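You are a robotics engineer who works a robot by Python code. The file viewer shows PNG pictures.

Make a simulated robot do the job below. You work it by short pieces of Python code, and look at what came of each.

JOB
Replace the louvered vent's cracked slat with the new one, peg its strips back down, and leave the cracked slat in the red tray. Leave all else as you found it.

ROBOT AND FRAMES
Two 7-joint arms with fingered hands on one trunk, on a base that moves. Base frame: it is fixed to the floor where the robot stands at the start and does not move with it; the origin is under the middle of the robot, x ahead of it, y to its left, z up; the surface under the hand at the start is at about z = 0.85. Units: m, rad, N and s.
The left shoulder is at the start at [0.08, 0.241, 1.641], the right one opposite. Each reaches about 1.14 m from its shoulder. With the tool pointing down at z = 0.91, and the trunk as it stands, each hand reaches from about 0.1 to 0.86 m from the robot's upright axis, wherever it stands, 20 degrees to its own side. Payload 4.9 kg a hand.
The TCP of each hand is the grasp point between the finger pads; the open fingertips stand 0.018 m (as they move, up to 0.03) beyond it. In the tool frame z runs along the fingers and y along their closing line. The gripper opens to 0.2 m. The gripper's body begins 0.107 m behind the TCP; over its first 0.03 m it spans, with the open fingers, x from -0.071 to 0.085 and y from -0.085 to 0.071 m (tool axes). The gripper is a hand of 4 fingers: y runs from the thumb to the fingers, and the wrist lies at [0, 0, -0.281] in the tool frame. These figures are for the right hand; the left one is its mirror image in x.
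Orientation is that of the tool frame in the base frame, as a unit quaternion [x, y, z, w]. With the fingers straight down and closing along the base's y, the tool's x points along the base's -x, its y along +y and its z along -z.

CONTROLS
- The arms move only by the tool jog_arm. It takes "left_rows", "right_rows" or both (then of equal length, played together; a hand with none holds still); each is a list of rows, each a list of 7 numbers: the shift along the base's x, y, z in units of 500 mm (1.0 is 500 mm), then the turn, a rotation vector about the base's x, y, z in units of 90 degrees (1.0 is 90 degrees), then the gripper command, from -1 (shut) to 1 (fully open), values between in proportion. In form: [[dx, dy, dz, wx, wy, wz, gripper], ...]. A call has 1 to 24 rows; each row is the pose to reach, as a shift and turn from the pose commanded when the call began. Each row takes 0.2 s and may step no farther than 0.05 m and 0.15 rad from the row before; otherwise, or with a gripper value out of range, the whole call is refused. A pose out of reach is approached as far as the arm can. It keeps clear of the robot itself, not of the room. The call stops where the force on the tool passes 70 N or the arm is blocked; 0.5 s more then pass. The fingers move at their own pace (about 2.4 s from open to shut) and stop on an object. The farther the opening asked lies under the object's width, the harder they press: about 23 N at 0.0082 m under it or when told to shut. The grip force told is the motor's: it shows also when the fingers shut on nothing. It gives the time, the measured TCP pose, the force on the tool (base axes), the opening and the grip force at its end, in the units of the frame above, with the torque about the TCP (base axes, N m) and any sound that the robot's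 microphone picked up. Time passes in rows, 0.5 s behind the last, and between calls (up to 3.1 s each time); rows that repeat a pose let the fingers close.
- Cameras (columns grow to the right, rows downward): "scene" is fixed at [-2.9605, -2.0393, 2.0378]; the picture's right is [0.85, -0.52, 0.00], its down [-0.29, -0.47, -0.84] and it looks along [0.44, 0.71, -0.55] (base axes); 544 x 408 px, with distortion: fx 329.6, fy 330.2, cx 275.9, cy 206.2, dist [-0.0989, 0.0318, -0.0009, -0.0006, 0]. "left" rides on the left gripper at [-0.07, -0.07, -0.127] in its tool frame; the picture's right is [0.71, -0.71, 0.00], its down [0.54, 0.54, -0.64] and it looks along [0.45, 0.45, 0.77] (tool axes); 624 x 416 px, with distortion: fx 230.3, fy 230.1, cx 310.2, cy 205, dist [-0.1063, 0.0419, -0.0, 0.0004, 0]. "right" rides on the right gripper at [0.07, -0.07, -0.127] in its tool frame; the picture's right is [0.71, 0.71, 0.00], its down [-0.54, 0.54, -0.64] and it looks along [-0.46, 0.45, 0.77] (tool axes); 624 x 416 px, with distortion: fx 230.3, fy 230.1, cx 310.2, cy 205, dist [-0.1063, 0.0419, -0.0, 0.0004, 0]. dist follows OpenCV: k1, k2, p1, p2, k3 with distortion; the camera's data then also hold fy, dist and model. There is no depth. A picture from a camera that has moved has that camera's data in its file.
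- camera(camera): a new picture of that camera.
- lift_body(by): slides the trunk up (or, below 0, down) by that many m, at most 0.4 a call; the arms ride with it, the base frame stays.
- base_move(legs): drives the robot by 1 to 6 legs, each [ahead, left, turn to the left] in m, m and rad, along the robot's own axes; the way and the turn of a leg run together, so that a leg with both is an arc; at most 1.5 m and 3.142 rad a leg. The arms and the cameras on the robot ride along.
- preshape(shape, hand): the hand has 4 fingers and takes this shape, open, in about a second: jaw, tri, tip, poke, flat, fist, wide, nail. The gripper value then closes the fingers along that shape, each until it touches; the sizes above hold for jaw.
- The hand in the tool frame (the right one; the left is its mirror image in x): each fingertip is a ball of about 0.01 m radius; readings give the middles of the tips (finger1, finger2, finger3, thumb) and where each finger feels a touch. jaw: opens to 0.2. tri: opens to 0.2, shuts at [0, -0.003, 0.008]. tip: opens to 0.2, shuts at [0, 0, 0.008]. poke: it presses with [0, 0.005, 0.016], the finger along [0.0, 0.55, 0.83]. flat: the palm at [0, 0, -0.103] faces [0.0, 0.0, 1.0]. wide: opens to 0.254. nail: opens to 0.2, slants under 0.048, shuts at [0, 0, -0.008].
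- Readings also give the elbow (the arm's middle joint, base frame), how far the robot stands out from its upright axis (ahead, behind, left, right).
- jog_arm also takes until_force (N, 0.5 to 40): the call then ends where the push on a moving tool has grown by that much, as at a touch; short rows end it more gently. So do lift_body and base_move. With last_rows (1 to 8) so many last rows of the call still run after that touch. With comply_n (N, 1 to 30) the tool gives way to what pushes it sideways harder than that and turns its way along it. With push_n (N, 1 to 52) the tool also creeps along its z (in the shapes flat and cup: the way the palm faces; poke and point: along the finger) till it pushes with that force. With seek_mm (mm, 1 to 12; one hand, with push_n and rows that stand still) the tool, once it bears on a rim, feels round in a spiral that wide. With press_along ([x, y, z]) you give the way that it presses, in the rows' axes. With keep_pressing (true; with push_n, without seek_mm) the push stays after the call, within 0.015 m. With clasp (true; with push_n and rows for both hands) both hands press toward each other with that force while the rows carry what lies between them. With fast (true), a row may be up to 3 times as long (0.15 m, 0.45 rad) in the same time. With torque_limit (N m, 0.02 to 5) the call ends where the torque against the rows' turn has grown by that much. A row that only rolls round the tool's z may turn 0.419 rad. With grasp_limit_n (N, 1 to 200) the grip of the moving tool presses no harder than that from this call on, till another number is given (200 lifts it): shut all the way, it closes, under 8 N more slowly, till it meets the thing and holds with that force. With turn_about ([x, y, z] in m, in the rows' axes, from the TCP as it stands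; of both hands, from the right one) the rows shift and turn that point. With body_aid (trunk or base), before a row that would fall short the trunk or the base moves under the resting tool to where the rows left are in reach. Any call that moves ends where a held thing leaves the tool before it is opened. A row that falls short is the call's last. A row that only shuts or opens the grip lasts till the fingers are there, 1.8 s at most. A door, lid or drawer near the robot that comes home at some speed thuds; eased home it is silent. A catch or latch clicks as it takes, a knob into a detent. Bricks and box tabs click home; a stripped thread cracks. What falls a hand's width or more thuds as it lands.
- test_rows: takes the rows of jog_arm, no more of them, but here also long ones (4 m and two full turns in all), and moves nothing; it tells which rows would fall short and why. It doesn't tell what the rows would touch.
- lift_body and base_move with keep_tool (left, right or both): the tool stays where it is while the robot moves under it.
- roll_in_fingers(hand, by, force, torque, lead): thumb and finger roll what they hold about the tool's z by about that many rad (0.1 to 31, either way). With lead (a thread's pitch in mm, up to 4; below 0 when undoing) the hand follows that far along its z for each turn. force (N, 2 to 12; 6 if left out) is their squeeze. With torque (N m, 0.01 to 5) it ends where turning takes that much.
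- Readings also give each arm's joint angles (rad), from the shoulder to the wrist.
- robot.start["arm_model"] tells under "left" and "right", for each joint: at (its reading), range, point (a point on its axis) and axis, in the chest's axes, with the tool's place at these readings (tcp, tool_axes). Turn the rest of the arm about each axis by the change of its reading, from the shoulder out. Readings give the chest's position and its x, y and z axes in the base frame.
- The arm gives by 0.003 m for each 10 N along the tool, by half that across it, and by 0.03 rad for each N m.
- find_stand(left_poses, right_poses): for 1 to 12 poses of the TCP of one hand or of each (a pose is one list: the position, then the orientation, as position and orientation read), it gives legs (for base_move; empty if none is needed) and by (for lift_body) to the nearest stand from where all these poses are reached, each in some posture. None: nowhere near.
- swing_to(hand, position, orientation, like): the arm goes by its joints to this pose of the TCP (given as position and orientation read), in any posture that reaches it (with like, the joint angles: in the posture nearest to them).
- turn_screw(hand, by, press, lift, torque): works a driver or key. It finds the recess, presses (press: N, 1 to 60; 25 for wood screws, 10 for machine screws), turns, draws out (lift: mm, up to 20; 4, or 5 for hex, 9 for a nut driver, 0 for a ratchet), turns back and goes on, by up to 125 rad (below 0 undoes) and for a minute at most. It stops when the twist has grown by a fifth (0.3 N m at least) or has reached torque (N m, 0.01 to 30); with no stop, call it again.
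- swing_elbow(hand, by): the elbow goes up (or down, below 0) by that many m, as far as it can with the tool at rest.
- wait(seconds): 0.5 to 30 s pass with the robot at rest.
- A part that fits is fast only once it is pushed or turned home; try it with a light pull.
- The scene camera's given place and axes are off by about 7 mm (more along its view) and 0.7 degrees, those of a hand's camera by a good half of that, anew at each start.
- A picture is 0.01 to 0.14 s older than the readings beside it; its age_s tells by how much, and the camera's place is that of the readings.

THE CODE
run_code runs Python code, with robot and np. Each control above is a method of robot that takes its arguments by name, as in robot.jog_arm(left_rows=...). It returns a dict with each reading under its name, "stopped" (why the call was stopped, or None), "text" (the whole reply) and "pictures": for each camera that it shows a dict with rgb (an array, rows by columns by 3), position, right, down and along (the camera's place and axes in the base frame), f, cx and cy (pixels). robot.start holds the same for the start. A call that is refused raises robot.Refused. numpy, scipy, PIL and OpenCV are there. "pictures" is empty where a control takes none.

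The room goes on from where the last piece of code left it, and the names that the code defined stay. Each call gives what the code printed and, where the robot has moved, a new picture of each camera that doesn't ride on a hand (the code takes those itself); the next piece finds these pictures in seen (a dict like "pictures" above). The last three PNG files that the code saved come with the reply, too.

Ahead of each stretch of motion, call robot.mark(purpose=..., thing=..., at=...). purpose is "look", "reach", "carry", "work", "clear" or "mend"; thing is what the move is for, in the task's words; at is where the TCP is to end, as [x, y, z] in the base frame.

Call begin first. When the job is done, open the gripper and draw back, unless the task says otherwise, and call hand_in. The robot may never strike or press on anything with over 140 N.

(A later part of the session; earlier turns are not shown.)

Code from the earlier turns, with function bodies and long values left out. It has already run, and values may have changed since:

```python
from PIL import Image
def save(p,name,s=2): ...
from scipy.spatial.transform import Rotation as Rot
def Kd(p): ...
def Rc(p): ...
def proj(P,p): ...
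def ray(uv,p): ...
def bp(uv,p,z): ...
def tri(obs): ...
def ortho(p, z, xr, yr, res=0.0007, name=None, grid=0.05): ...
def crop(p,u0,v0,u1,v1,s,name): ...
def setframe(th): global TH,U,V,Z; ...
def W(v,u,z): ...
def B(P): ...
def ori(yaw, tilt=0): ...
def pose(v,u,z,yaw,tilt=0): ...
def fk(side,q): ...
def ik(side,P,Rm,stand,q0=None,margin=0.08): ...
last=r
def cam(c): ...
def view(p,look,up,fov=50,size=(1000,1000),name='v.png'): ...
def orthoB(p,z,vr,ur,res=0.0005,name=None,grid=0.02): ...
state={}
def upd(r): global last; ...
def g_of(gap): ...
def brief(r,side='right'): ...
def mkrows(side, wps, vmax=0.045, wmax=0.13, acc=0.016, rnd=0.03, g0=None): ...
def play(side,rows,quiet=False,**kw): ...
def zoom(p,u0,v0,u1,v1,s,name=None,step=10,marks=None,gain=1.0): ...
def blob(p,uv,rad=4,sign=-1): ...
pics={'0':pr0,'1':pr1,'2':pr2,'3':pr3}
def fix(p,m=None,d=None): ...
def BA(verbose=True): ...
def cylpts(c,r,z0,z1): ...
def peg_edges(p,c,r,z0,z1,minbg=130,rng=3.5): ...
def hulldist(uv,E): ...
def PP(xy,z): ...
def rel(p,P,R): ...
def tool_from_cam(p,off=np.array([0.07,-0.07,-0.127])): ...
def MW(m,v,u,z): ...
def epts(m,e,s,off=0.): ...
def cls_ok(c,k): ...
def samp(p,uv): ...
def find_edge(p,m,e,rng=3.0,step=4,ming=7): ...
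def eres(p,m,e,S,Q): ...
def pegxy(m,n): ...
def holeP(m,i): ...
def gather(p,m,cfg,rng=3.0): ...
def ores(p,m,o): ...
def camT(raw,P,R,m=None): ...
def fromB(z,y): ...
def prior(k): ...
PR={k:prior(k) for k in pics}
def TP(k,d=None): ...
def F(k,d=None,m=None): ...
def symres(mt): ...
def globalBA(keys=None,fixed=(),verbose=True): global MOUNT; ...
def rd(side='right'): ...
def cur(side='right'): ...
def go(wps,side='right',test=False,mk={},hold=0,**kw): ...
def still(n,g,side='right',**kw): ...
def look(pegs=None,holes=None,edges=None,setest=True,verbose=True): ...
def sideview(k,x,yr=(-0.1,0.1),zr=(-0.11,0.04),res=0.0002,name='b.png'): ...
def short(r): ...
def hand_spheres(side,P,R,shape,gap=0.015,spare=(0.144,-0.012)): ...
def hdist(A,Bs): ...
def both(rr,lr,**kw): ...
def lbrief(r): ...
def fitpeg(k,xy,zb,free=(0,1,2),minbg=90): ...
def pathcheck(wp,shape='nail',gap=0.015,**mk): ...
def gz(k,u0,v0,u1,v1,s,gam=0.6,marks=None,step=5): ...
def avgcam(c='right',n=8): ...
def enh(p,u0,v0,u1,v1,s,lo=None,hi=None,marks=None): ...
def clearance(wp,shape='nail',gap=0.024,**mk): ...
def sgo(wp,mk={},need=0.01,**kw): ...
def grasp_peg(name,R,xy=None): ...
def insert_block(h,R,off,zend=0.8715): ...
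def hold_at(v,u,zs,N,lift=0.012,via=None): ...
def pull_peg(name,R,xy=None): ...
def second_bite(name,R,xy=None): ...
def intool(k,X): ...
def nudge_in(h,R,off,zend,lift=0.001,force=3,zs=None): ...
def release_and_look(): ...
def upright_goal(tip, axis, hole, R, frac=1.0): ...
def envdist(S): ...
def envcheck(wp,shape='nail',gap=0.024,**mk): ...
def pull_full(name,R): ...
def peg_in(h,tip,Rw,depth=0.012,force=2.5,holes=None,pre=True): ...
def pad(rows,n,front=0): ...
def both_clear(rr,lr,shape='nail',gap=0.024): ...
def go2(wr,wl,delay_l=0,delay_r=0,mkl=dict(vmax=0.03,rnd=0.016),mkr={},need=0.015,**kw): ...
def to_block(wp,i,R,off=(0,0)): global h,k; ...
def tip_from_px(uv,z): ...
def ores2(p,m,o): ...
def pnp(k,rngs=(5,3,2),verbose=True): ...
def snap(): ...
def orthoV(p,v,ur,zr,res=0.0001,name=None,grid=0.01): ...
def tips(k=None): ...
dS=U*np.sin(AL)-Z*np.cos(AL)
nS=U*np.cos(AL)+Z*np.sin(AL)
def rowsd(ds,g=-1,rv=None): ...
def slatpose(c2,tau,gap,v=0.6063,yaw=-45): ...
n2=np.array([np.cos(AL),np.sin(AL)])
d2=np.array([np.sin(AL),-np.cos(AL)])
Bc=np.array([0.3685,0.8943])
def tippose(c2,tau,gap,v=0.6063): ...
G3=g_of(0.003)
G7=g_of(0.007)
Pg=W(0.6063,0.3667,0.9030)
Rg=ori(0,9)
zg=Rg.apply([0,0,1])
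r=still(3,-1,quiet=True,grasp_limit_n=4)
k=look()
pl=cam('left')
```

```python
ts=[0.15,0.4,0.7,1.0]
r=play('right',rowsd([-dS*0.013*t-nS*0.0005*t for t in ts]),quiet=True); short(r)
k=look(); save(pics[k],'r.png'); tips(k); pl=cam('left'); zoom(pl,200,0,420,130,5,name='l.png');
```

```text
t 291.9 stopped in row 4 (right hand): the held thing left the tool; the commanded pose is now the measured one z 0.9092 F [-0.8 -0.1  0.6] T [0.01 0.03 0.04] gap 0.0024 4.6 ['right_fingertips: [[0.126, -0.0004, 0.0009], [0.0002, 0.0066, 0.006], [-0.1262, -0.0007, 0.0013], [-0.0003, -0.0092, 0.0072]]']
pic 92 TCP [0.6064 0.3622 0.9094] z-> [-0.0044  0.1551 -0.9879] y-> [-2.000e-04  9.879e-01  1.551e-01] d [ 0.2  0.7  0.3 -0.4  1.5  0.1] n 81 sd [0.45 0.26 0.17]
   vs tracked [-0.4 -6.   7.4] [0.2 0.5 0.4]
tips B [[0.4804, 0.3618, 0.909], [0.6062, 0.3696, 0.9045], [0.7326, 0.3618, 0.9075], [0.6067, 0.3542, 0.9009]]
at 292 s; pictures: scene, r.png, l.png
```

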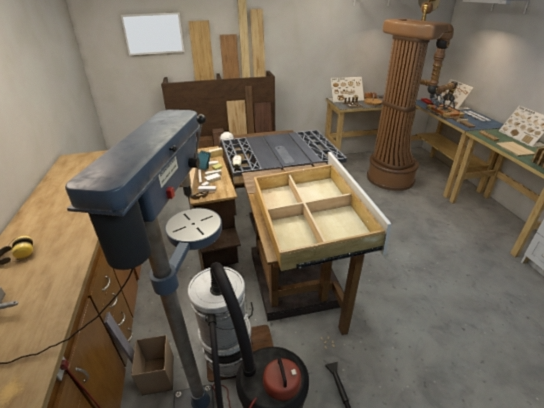

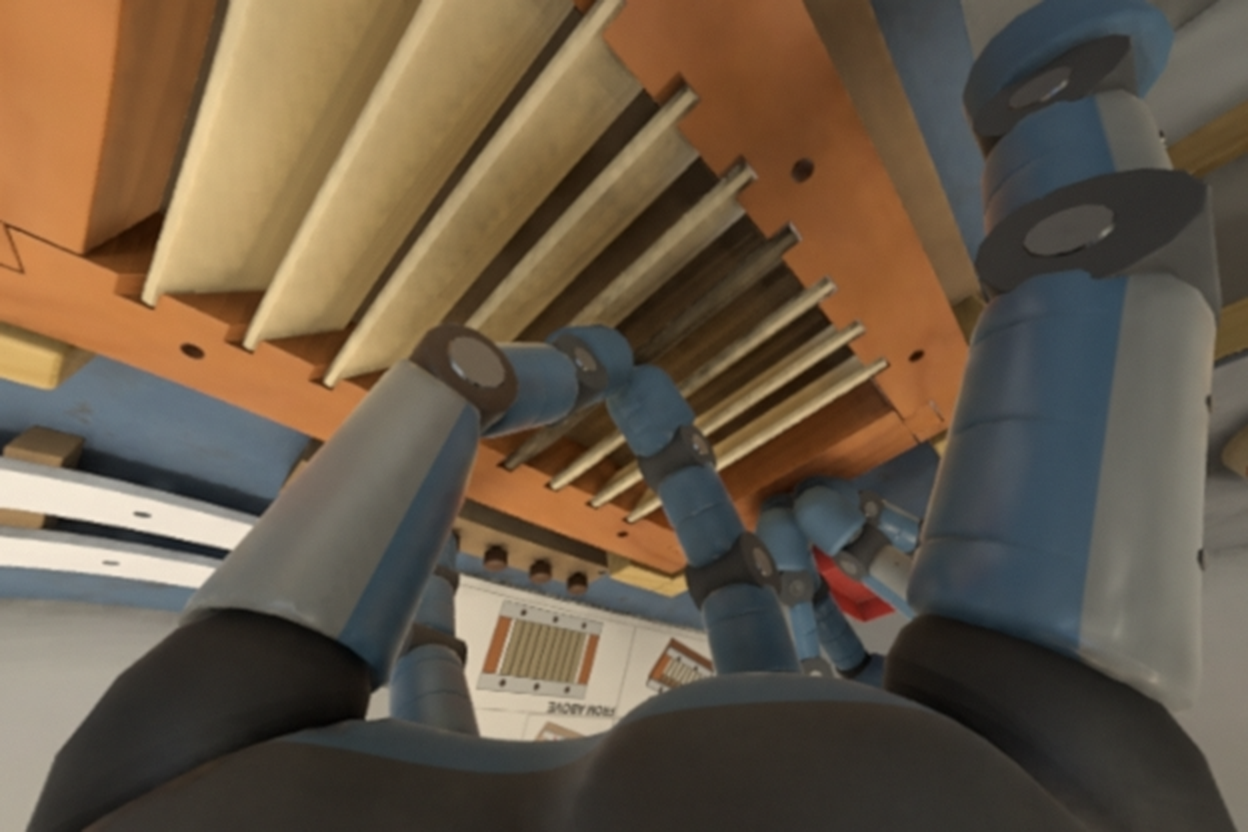

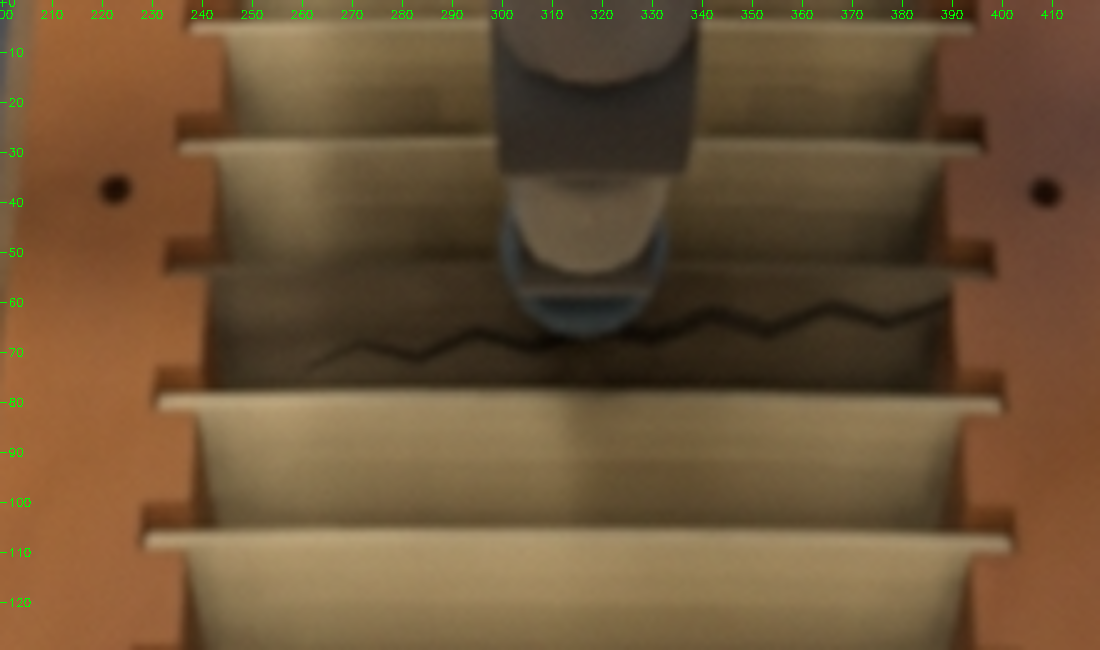

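```python
robot.mark(purpose='mend',thing='cracked slat',at=Pg.tolist())
G5=g_of(0.0056); state['rightg']=G5
P=cur()[0]
r=go([(W(0.6063,0.3645,0.910),ori(0,7),G5,0.003)],quiet=True,hold=2,grasp_limit_n=200); short(r)
k=look(); tips(k)
```

```text
t 293.6 None z 0.9098 F [-0.2  0.1  0.4] T [0.02 0.01 0.  ] gap 0.0055 0.0 ['right_fingertips: [[0.1438, 0.0001, -0.0134], [-0.0004, 0.0129, 0.0081], [-0.1456, 0.0002, -0.0127], [-0.0005, -0.0122, 0.0086]]']
pic 93 TCP [0.6065 0.3635 0.9097] z-> [-0.0024  0.1252 -0.9921] y-> [-0.0019  0.9921  0.1252] d [ 0.7  0.6 -0.  -0.9  1.6 -1.5] n 64 sd [0.4  0.5  0.28]
   vs tracked [ 0.2 -1.  -0.3] [3.4 2.2 2.2]
tips B [[0.4627, 0.3616, 0.9233], [0.6069, 0.3773, 0.9033], [0.7521, 0.3624, 0.922], [0.607, 0.3524, 0.8996]]
at 294 s; pictures: scene
```

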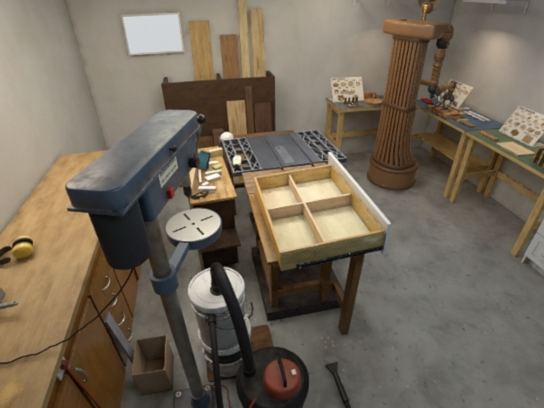

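```python
def tippose(c2,tau,gap,v=0.6063):
    R=ori(0,tau); z=R.apply([0,0,1]); la=R.apply([0,1,0])
    return W(v,c2[0],c2[1])-la*(gap/2+0.0097)-z*0.0082, R, g_of(gap)
c22=Bc+0.0078*n2+0.007*d2
wp=[tippose(c22+np.array([-0.0005,0.004]),7,0.0056),tippose(c22,7,0.0056)+(0.003,)]
r=go(wp,quiet=True,mk=dict(rnd=0.004)); short(r)
def nd(k):
    P,R=TP(k); T=B(P+R.apply(np.array(last['right_fingertips'])))[:,1:]
    print('finger n,s',((T[1]-Bc)@n2*1000).round(1),((T[1]-Bc)@d2*1000).round(1),' thumb n,d',((T[3]-Bc)@n2*1000).round(1),((T[3]-Bc)@d2*1000).round(1))
k=look(); nd(k); save(pics[k],'r.png')
```

```text
t 294.5 None z 0.9015 F [0.  0.2 1.5] T [ 0.03 -0.01  0.  ] gap 0.0056 0.0 ['right_fingertips: [[0.1438, 0.0001, -0.0134], [-0.0004, 0.0129, 0.0081], [-0.1456, 0.0002, -0.0127], [-0.0001, -0.0118, 0.0069]]', 'right_touch: [-, -, -, [0.0008, -0.0148, 0.01]]']
pic 94 TCP [0.6066 0.3668 0.9019] z-> [-0.001   0.1241 -0.9923] y-> [-0.0022  0.9923  0.1241] d [ 0.   0.2  0.1 -1.2  1.5 -1.8] n 76 sd [0.41 0.27 0.15]
   vs tracked [0.3 1.3 1. ] [2.3 0.7 2.3]
finger n,s 9.8 7.2  thumb n,d -9.8 -7.9
at 295 s; pictures: scene, r.png
```

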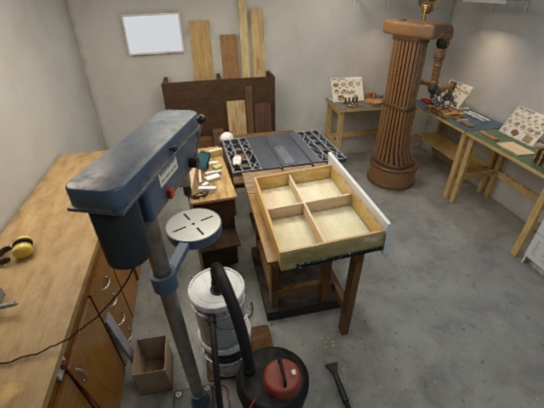

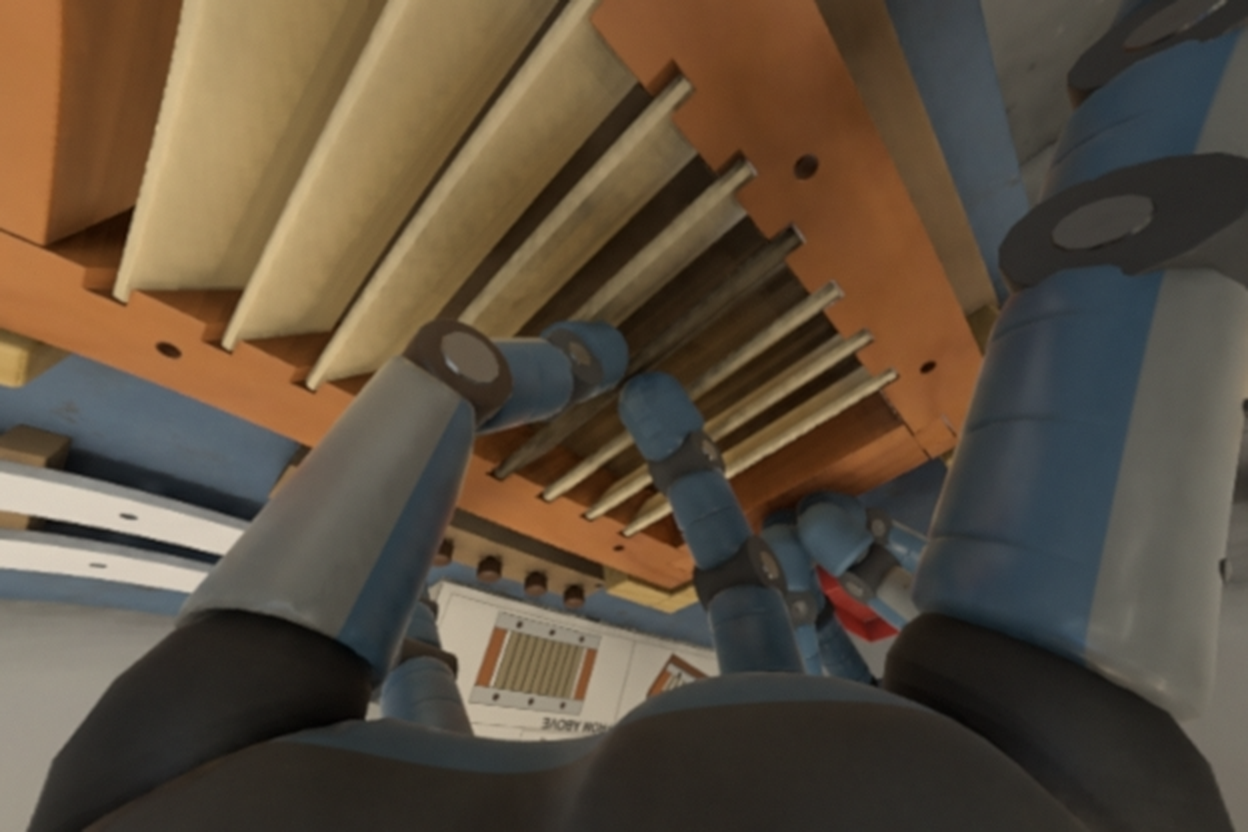

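```python
robot.mark(purpose='work',thing='cracked slat',at=(cur()[0]-dS*0.018).tolist())
r=play('right',rowsd([-nS*0.0015,-nS*0.0028],g=G5),quiet=True); short(r)
k=look(); nd(k)
```

```text
t 295.4 None z 0.9018 F [0.8 2.7 5. ] T [-0.01 -0.03  0.04] gap 0.0044 0.0 ['right_fingertips: [[0.1438, 0.0001, -0.0134], [-0.0006, 0.0128, 0.0093], [-0.1456, 0.0002, -0.0127], [0.0, -0.0101, 0.0069]]', 'right_touch: [-, [0.0003, 0.0064, 0.0126], -, [0.0006, -0.0167, 0.0093]]']
pic 95 TCP [0.6062 0.3657 0.9015] z-> [ 8.000e-04  1.251e-01 -9.921e-01] y-> [-0.0037  0.9921  0.1251] d [ 0.3  0.6 -0.4 -1.6  0.6 -1.3] n 81 sd [0.43 0.27 0.15]
   vs tracked [-0.4 -1.1 -0.4] [ 1.  -2.   1.3]
finger n,s 7.9 7.7  thumb n,d -9.5 -7.3
at 295 s; pictures: scene
```

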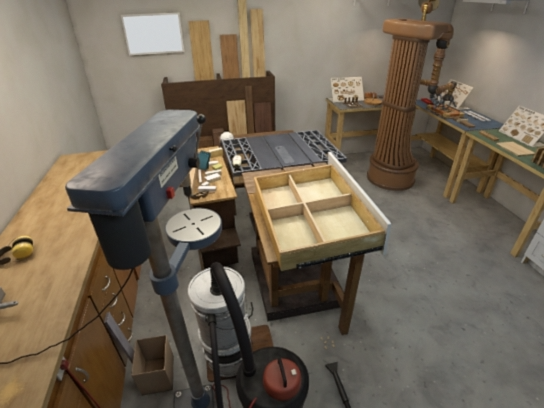

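```python
ts=[0.25,0.7,1.0]
r=play('right',rowsd([-dS*0.015*t for t in ts],g=G5),quiet=True); short(r)
k=look(); nd(k); save(pics[k],'r.png'); pl=cam('left'); zoom(pl,200,0,420,130,5,name='l.png');
```

```text
t 296.5 None z 0.9109 F [0.6 5.1 4.1] T [ 0.04 -0.04 -0.01] gap 0.0054 0.1 ['right_fingertips: [[0.1438, 0.0001, -0.0134], [-0.0003, 0.0124, 0.0083], [-0.1456, 0.0002, -0.0127], [0.0001, -0.0103, 0.0074]]', 'right_touch: [-, -, -, [0.0035, -0.0144, 0.0161]]']
pic 96 TCP [0.6062 0.3562 0.9108] z-> [ 0.0031  0.1241 -0.9923] y-> [-3.000e-04  9.923e-01  1.241e-01] d [ 0.5  1.2  0.3 -0.4  1.4 -0.3] n 89 sd [0.4  0.26 0.15]
   vs tracked [ 0.  -9.5  9.3] [-1.  -1.9 -3.7]
finger n,s 7.3 -6.6  thumb n,d -10.8 -20.3
at 298 s; pictures: scene, r.png, l.png
```

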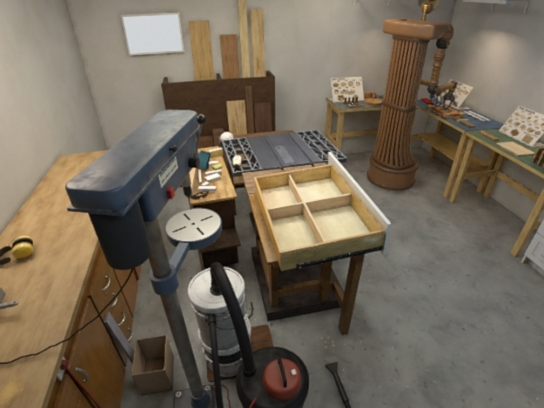

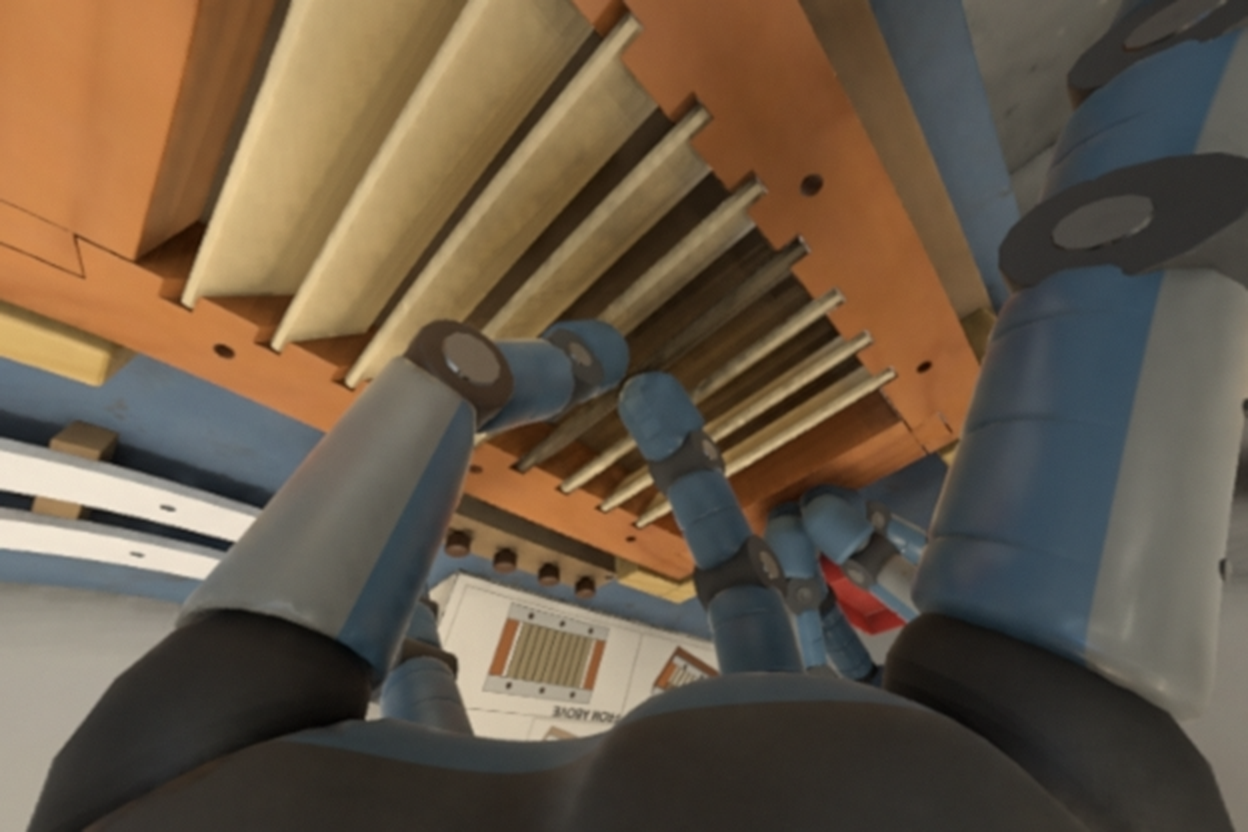

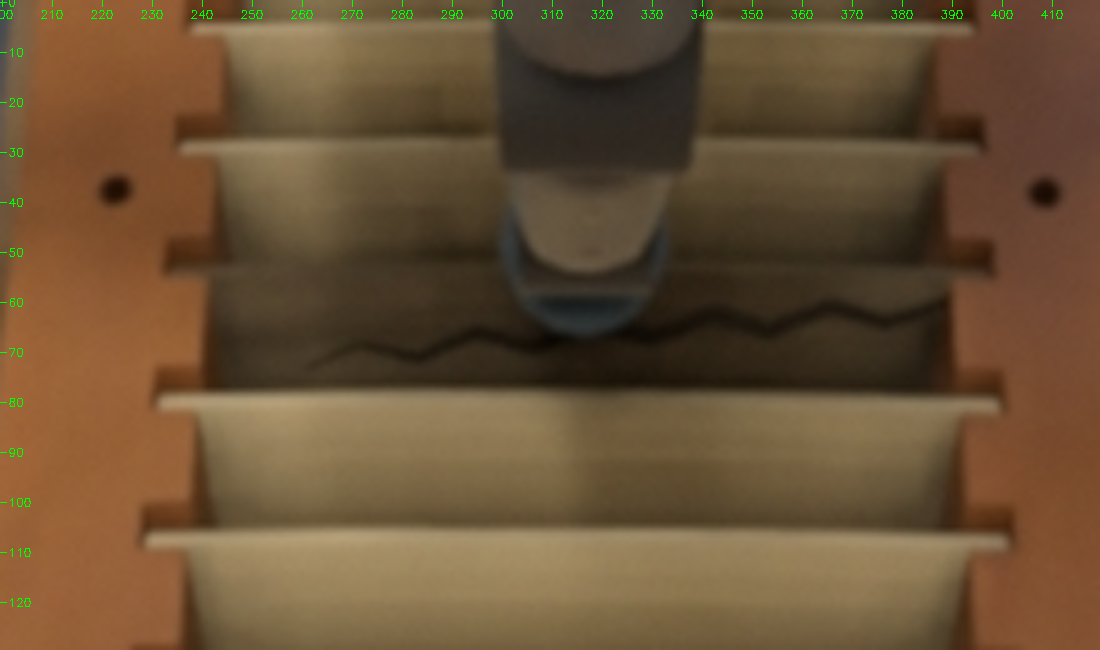

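```python
ims=[orthoV(F('95'),0.6717,(0.22,0.33),(0.855,0.902),res=0.0001,grid=0.005),orthoV(F('85'),0.6717,(0.30,0.41),(0.855,0.902),res=0.0001,grid=0.005)]
Image.fromarray(np.vstack(ims)).save('a.png')
for kk in ('71','73'): print(kk,B(F(kk)['position']))
a=zoom(pics['71'],0,160,110,280,8,gain=1.1); b=zoom(pics['72'],0,170,110,290,8,gain=1.1)
Image.fromarray(np.hstack([a,b])).save('b.png')
print([ (k,B(F(k)['position']).round(3).tolist()) for k in ('0','16','27','44','60') if k in PR])
```

```text
71 [0.42705087 0.3575398  1.05031069]
73 [0.42574662 0.35459808 1.04826814]
[('0', [0.641, -0.012, 1.135]), ('16', [0.732, 0.404, 1.031]), ('27', [0.624, 0.416, 1.036]), ('44', [0.425, 0.252, 1.036]), ('60', [0.622, 0.418, 1.053])]
at 298 s; pictures: a.png, b.png
```

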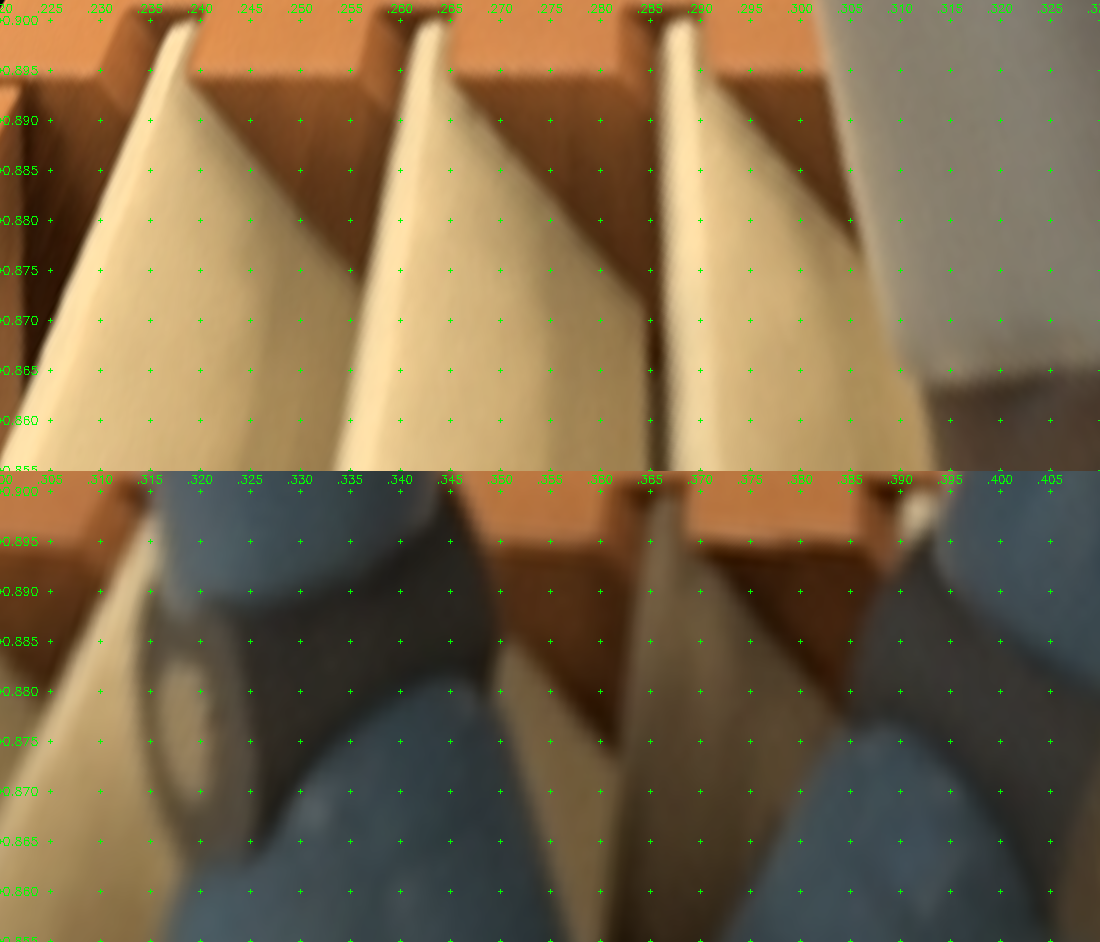

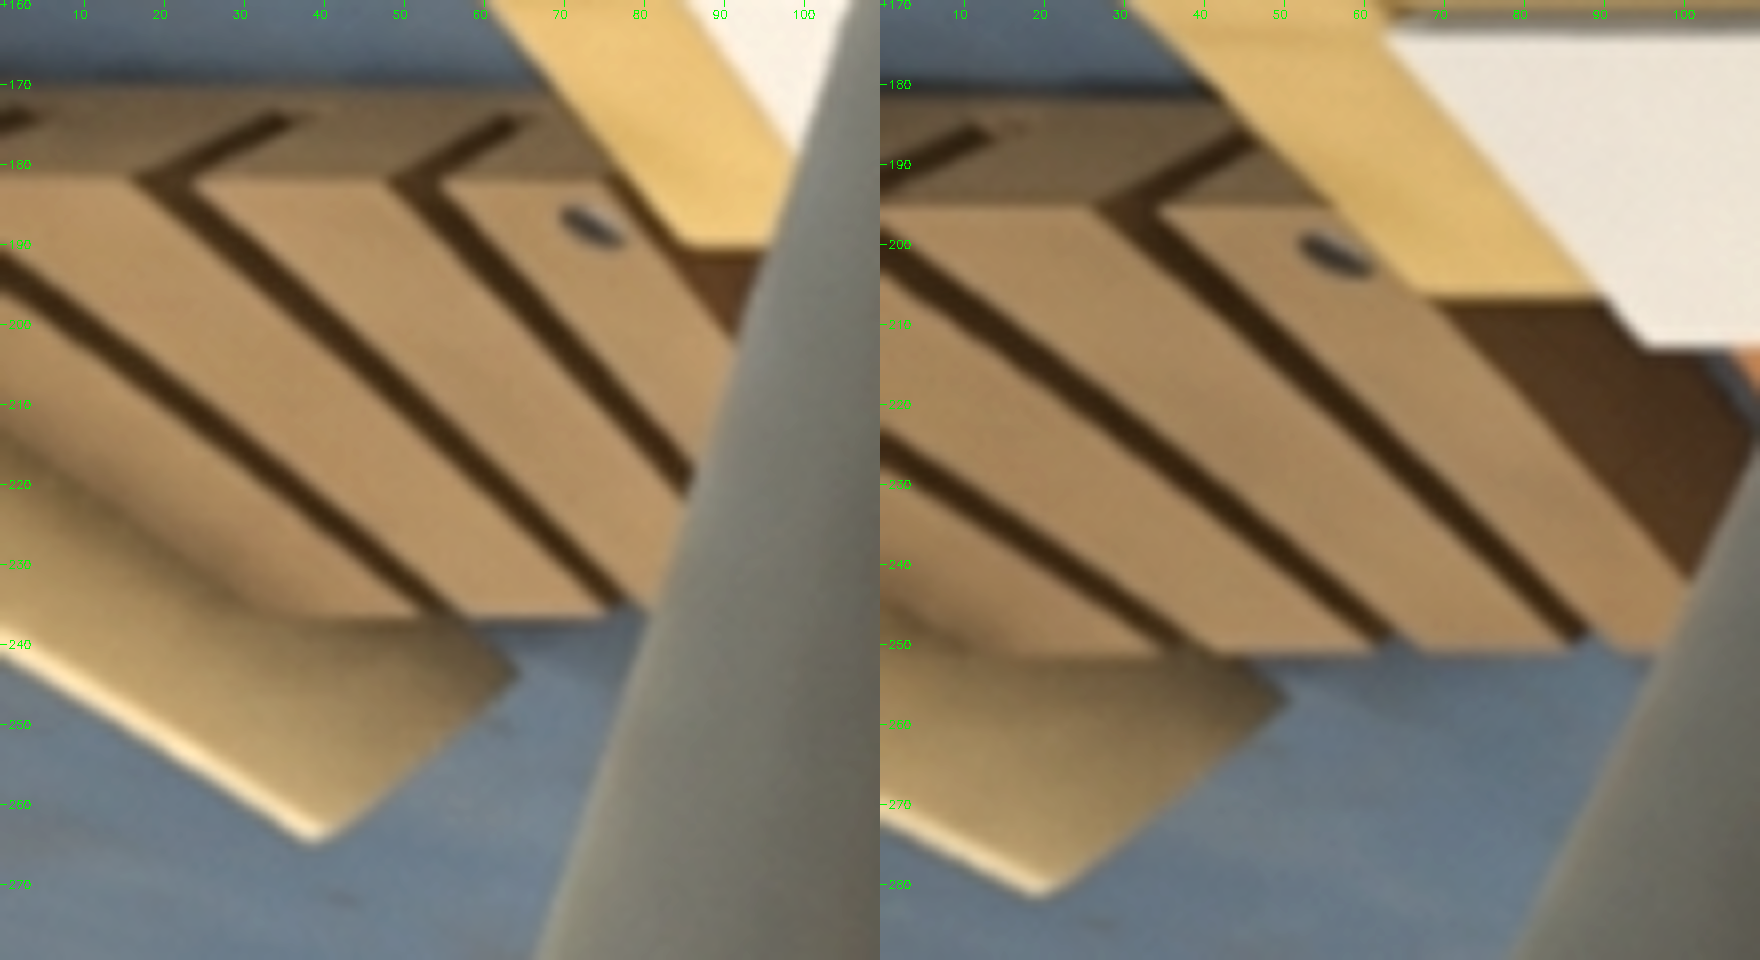

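```python
AL=np.radians(40); dS=U*np.sin(AL)-Z*np.cos(AL); nS=U*np.cos(AL)+Z*np.sin(AL)
n2=np.array([np.cos(AL),np.sin(AL)]); d2=np.array([np.sin(AL),-np.cos(AL)]); Bc=np.array([0.3688,0.8942])
PD=W(0.6063,0.3702,0.8987); RD12=ori(0,12)
robot.mark(purpose='mend',thing='cracked slat',at=PD.tolist())
r=go([(PD-dS*0.016+nS*0.002,ori(0,9),G5),(PD-dS*0.004,RD12,G5,0.004)],quiet=True,mk=dict(rnd=0.004,wmax=0.08)); short(r)
k=look(verbose=False); nd(k)
def fnd(r):
    f=np.array(r.get('right_mean force',r['right_ft_force'])); print('   Fn,Fd',round(f@nS,1),round(f@dS,1)); return -f@dS
f=fnd(r)
for i in range(3):
    if f>14: break
    r=play('right',rowsd([dS*0.0015,dS*0.003],g=G5),quiet=True); short(r); k=look(verbose=False); nd(k); f=fnd(r)
save(pics[k],'r.png'); pl=cam('left'); zoom(pl,200,0,420,130,5,name='l.png');
```

```text
t 300.2 None z 0.9022 F [-0.5  2.1  5.8] T [-0.08 -0.01  0.02] gap 0.0051 0.1 ['right_fingertips: [[0.1438, 0.0001, -0.0134], [0.0005, 0.0121, 0.0071], [-0.1456, 0.0002, -0.0127], [0.0004, -0.0115, 0.0079]]', 'right_touch: [-, -, -, [0.0006, -0.0219, 0.0069]]']
finger n,s 11.6 4.1  thumb n,d -9.5 -6.5
   Fn,Fd 5.4 -3.1
t 300.9 None z 0.9018 F [1.4 0.6 7.3] T [-0.11 -0.04  0.04] gap 0.0056 0.1 ['right_fingertips: [[0.1438, 0.0001, -0.0134], [0.0005, 0.0121, 0.0071], [-0.1456, 0.0002, -0.0127], [-0.0001, -0.0127, 0.0079]]', 'right_touch: [-, -, -, [0.0005, -0.0197, 0.0063]]']
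finger n,s 12.0 5.3  thumb n,d -10.2 -5.9
   Fn,Fd 5.1 -5.2
t 301.7 None z 0.9016 F [ 0.2 -1.3 11.1] T [-0.22 -0.    0.  ] gap 0.006 0.0 ['right_fingertips: [[0.1438, 0.0001, -0.0134], [0.0005, 0.0121, 0.0071], [-0.1456, 0.0002, -0.0127], [-0.0001, -0.0127, 0.0079]]', 'right_touch: [-, -, -, [0.0002, -0.0185, 0.0068]]']
finger n,s 12.3 6.2  thumb n,d -9.8 -5.0
   Fn,Fd 6.1 -9.3
t 302.6 None z 0.9005 F [ 1.4 -6.2 17.1] T [-0.37 -0.01  0.02] gap 0.0065 0.1 ['right_fingertips: [[0.1438, 0.0001, -0.0134], [0.0, 0.0125, 0.0068], [-0.1456, 0.0002, -0.0127], [-0.0001, -0.0127, 0.0079]]', 'right_touch: [-, [0.0001, 0.0204, 0.0121], -, [-0.0002, -0.0165, 0.0064]]']
finger n,s 13.1 7.5  thumb n,d -9.5 -3.8
   Fn,Fd 6.3 -17.1
at 303 s; pictures: scene, r.png, l.png
```

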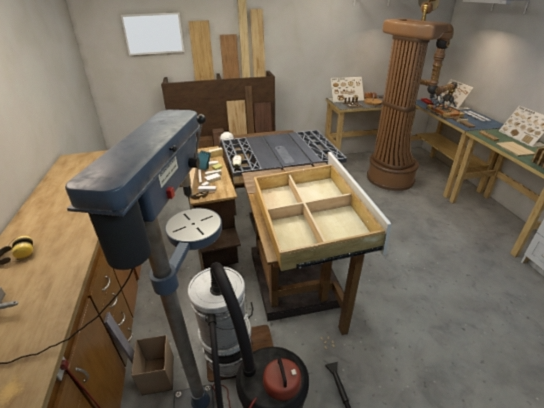

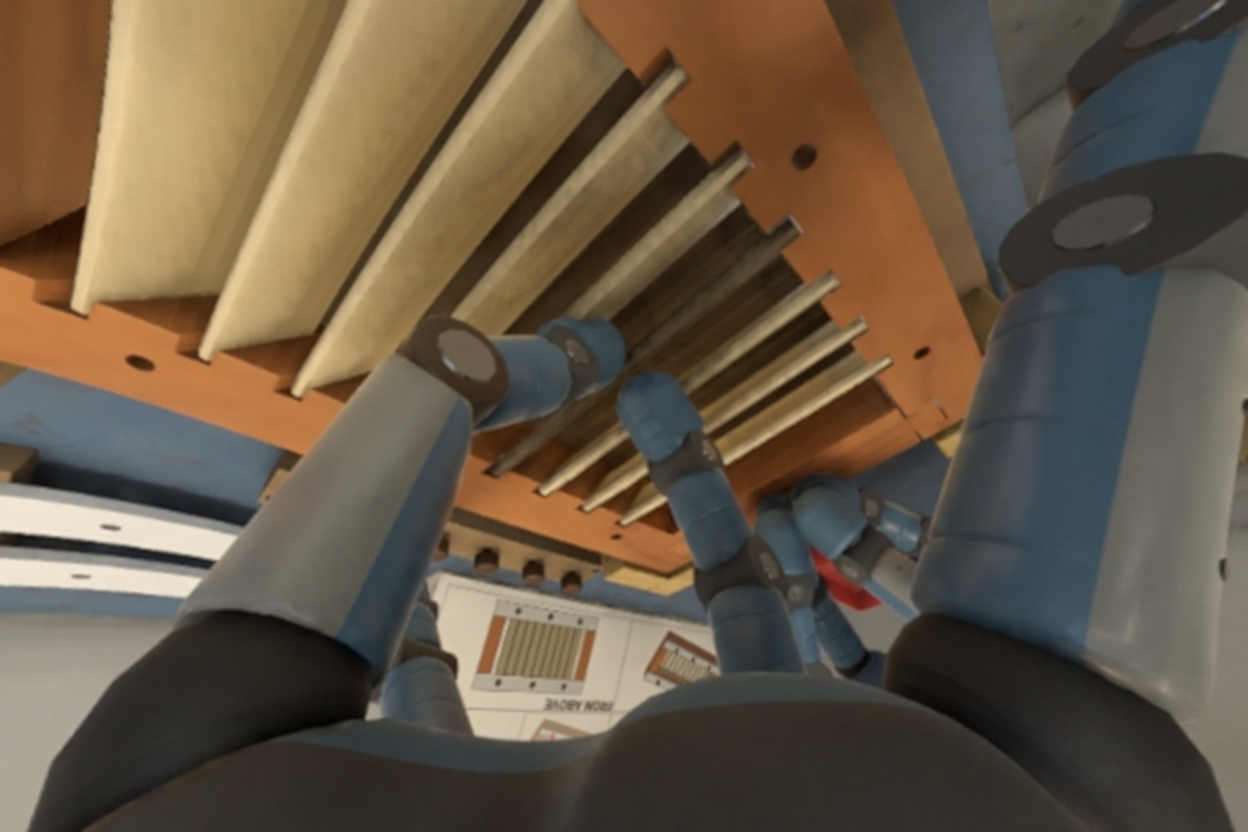

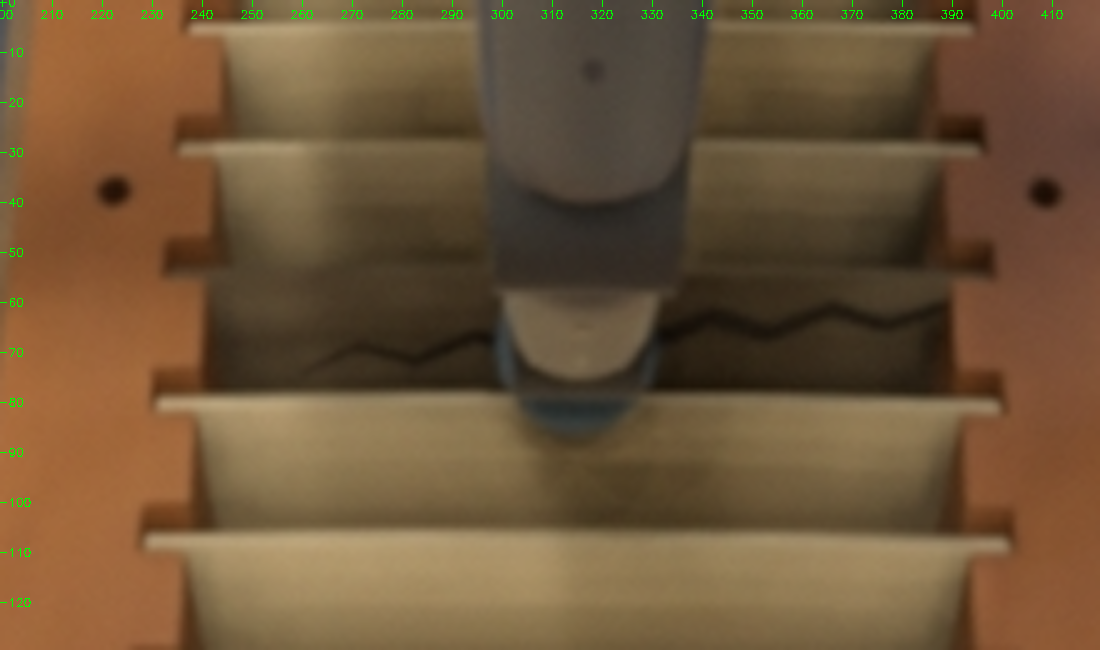

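```python
robot.mark(purpose='work',thing='cracked slat',at=PD.tolist())
r=still(2,-1,quiet=True,grasp_limit_n=8); short(r); k=look(verbose=False); nd(k); f=fnd(r)
if f<16:
    r=play('right',rowsd([dS*0.001,dS*0.002]),quiet=True); short(r); k=look(verbose=False); nd(k); f=fnd(r)
save(pics[k],'r.png')
```

```text
t 303.9 None z 0.8994 F [ 0.8 -6.9 15.3] T [-0.24  0.    0.03] gap 0.0024 7.9 ['right_fingertips: [[0.1316, 0.0, -0.0017], [0.0008, 0.0092, 0.0082], [-0.13, 0.0003, -0.0006], [-0.0005, -0.0109, 0.007]]', 'right_touch: [-, [0.0005, 0.0033, 0.0124], -, [-0.0002, -0.0108, 0.0065]]']
finger n,s 7.7 7.1  thumb n,d -9.3 -3.7
   Fn,Fd 4.5 -16.1
at 304 s; pictures: scene, r.png
```

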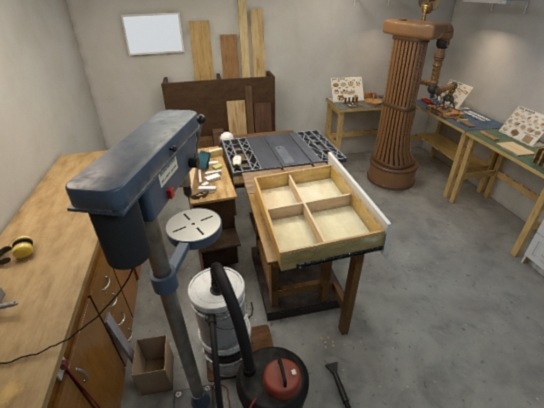

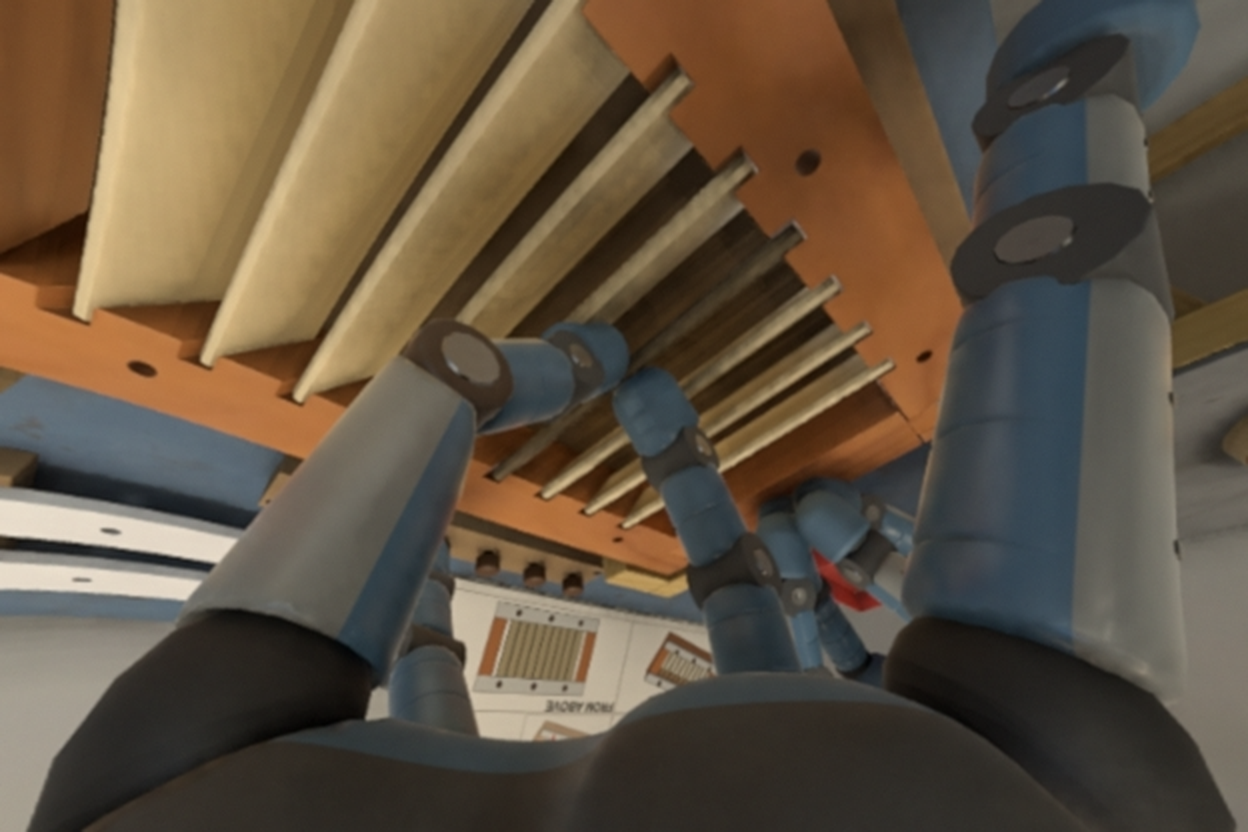

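```python
r=play('right',rowsd([dS*0.0015,dS*0.003,dS*0.003]),quiet=True); short(r); k=look(verbose=False); nd(k); f=fnd(r); print(B(TP(k)[0]),B(TP(k)[1].apply([0,0,1])))
```

```text
t 304.9 None z 0.8989 F [ -1.2 -11.   20.5] T [-0.31 -0.01 -0.04] gap 0.0035 8.0 ['right_fingertips: [[0.1273, 0.0, 0.0011], [0.0008, 0.0092, 0.0082], [-0.1161, -0.0002, 0.0059], [-0.0005, -0.0109, 0.007]]', 'right_touch: [-, [0.0002, 0.0032, 0.0108], -, [-0.0001, -0.0112, 0.006]]']
finger n,s 7.5 7.5  thumb n,d -9.4 -3.3
   Fn,Fd 4.7 -22.8
[0.60698137 0.36882687 0.89958507] [ 0.00530893  0.18804871 -0.98214536]
at 305 s; pictures: scene
```

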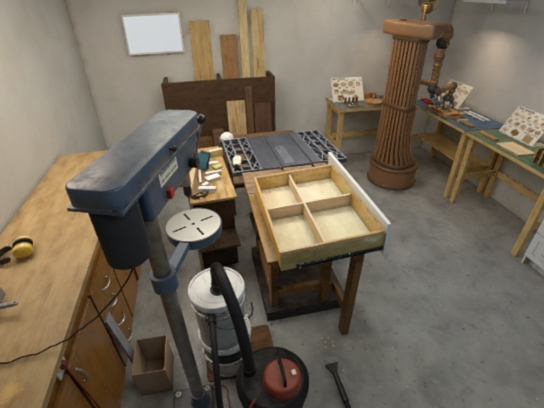

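```python
cum=np.array([5,12,21,31,41,48,50])*1e-3; rol=np.radians([0,0,2,9,16,19,19]); nn=np.array([0.5,1.2,1.2,1.2,1.2,1.2,1.2])*1e-3
z0=RD12.apply([0,0,1])*0.008
ds=[-dS*c+nS*q+z0-Rot.from_rotvec(V*a).apply(z0) for c,a,q in zip(cum,rol,nn)]
robot.mark(purpose='work',thing='cracked slat',at=(cur()[0]-dS*0.041).tolist())
r=play('right',rowsd(ds,rv=[V*a for a in rol]),quiet=True,grasp_limit_n=11); short(r)
pl=cam('left'); zoom(pl,200,0,420,130,5,name='l.png');
k=look(); nd(k); save(pics[k],'r.png')
```

```text
t 306.3 stopped in row 5 (right hand): the held thing left the tool; the commanded pose is now the measured one z 0.9117 F [0.3 0.1 0.4] T [0.02 0.02 0.  ] gap 0.0 9.2 ['right_fingertips: [[0.1447, 0.0001, -0.0116], [0.0004, 0.0068, 0.009], [-0.1454, 0.0001, -0.0129], [-0.0007, -0.0084, 0.0085]]']
pic 103 TCP [0.6051 0.3564 0.9126] z-> [ 7.000e-04  2.954e-01 -9.554e-01] y-> [0.0028 0.9554 0.2954] d [ 1.   0.8  0.4 -1.5 -0.4 -0.4] n 93 sd [0.31 0.22 0.22]
   vs tracked [ -1.9 -12.4  13. ] [110.7   3.8   4. ]
finger n,s 5.1 -11.2  thumb n,d -8.7 -17.5
at 306 s; pictures: scene, l.png, r.png
```

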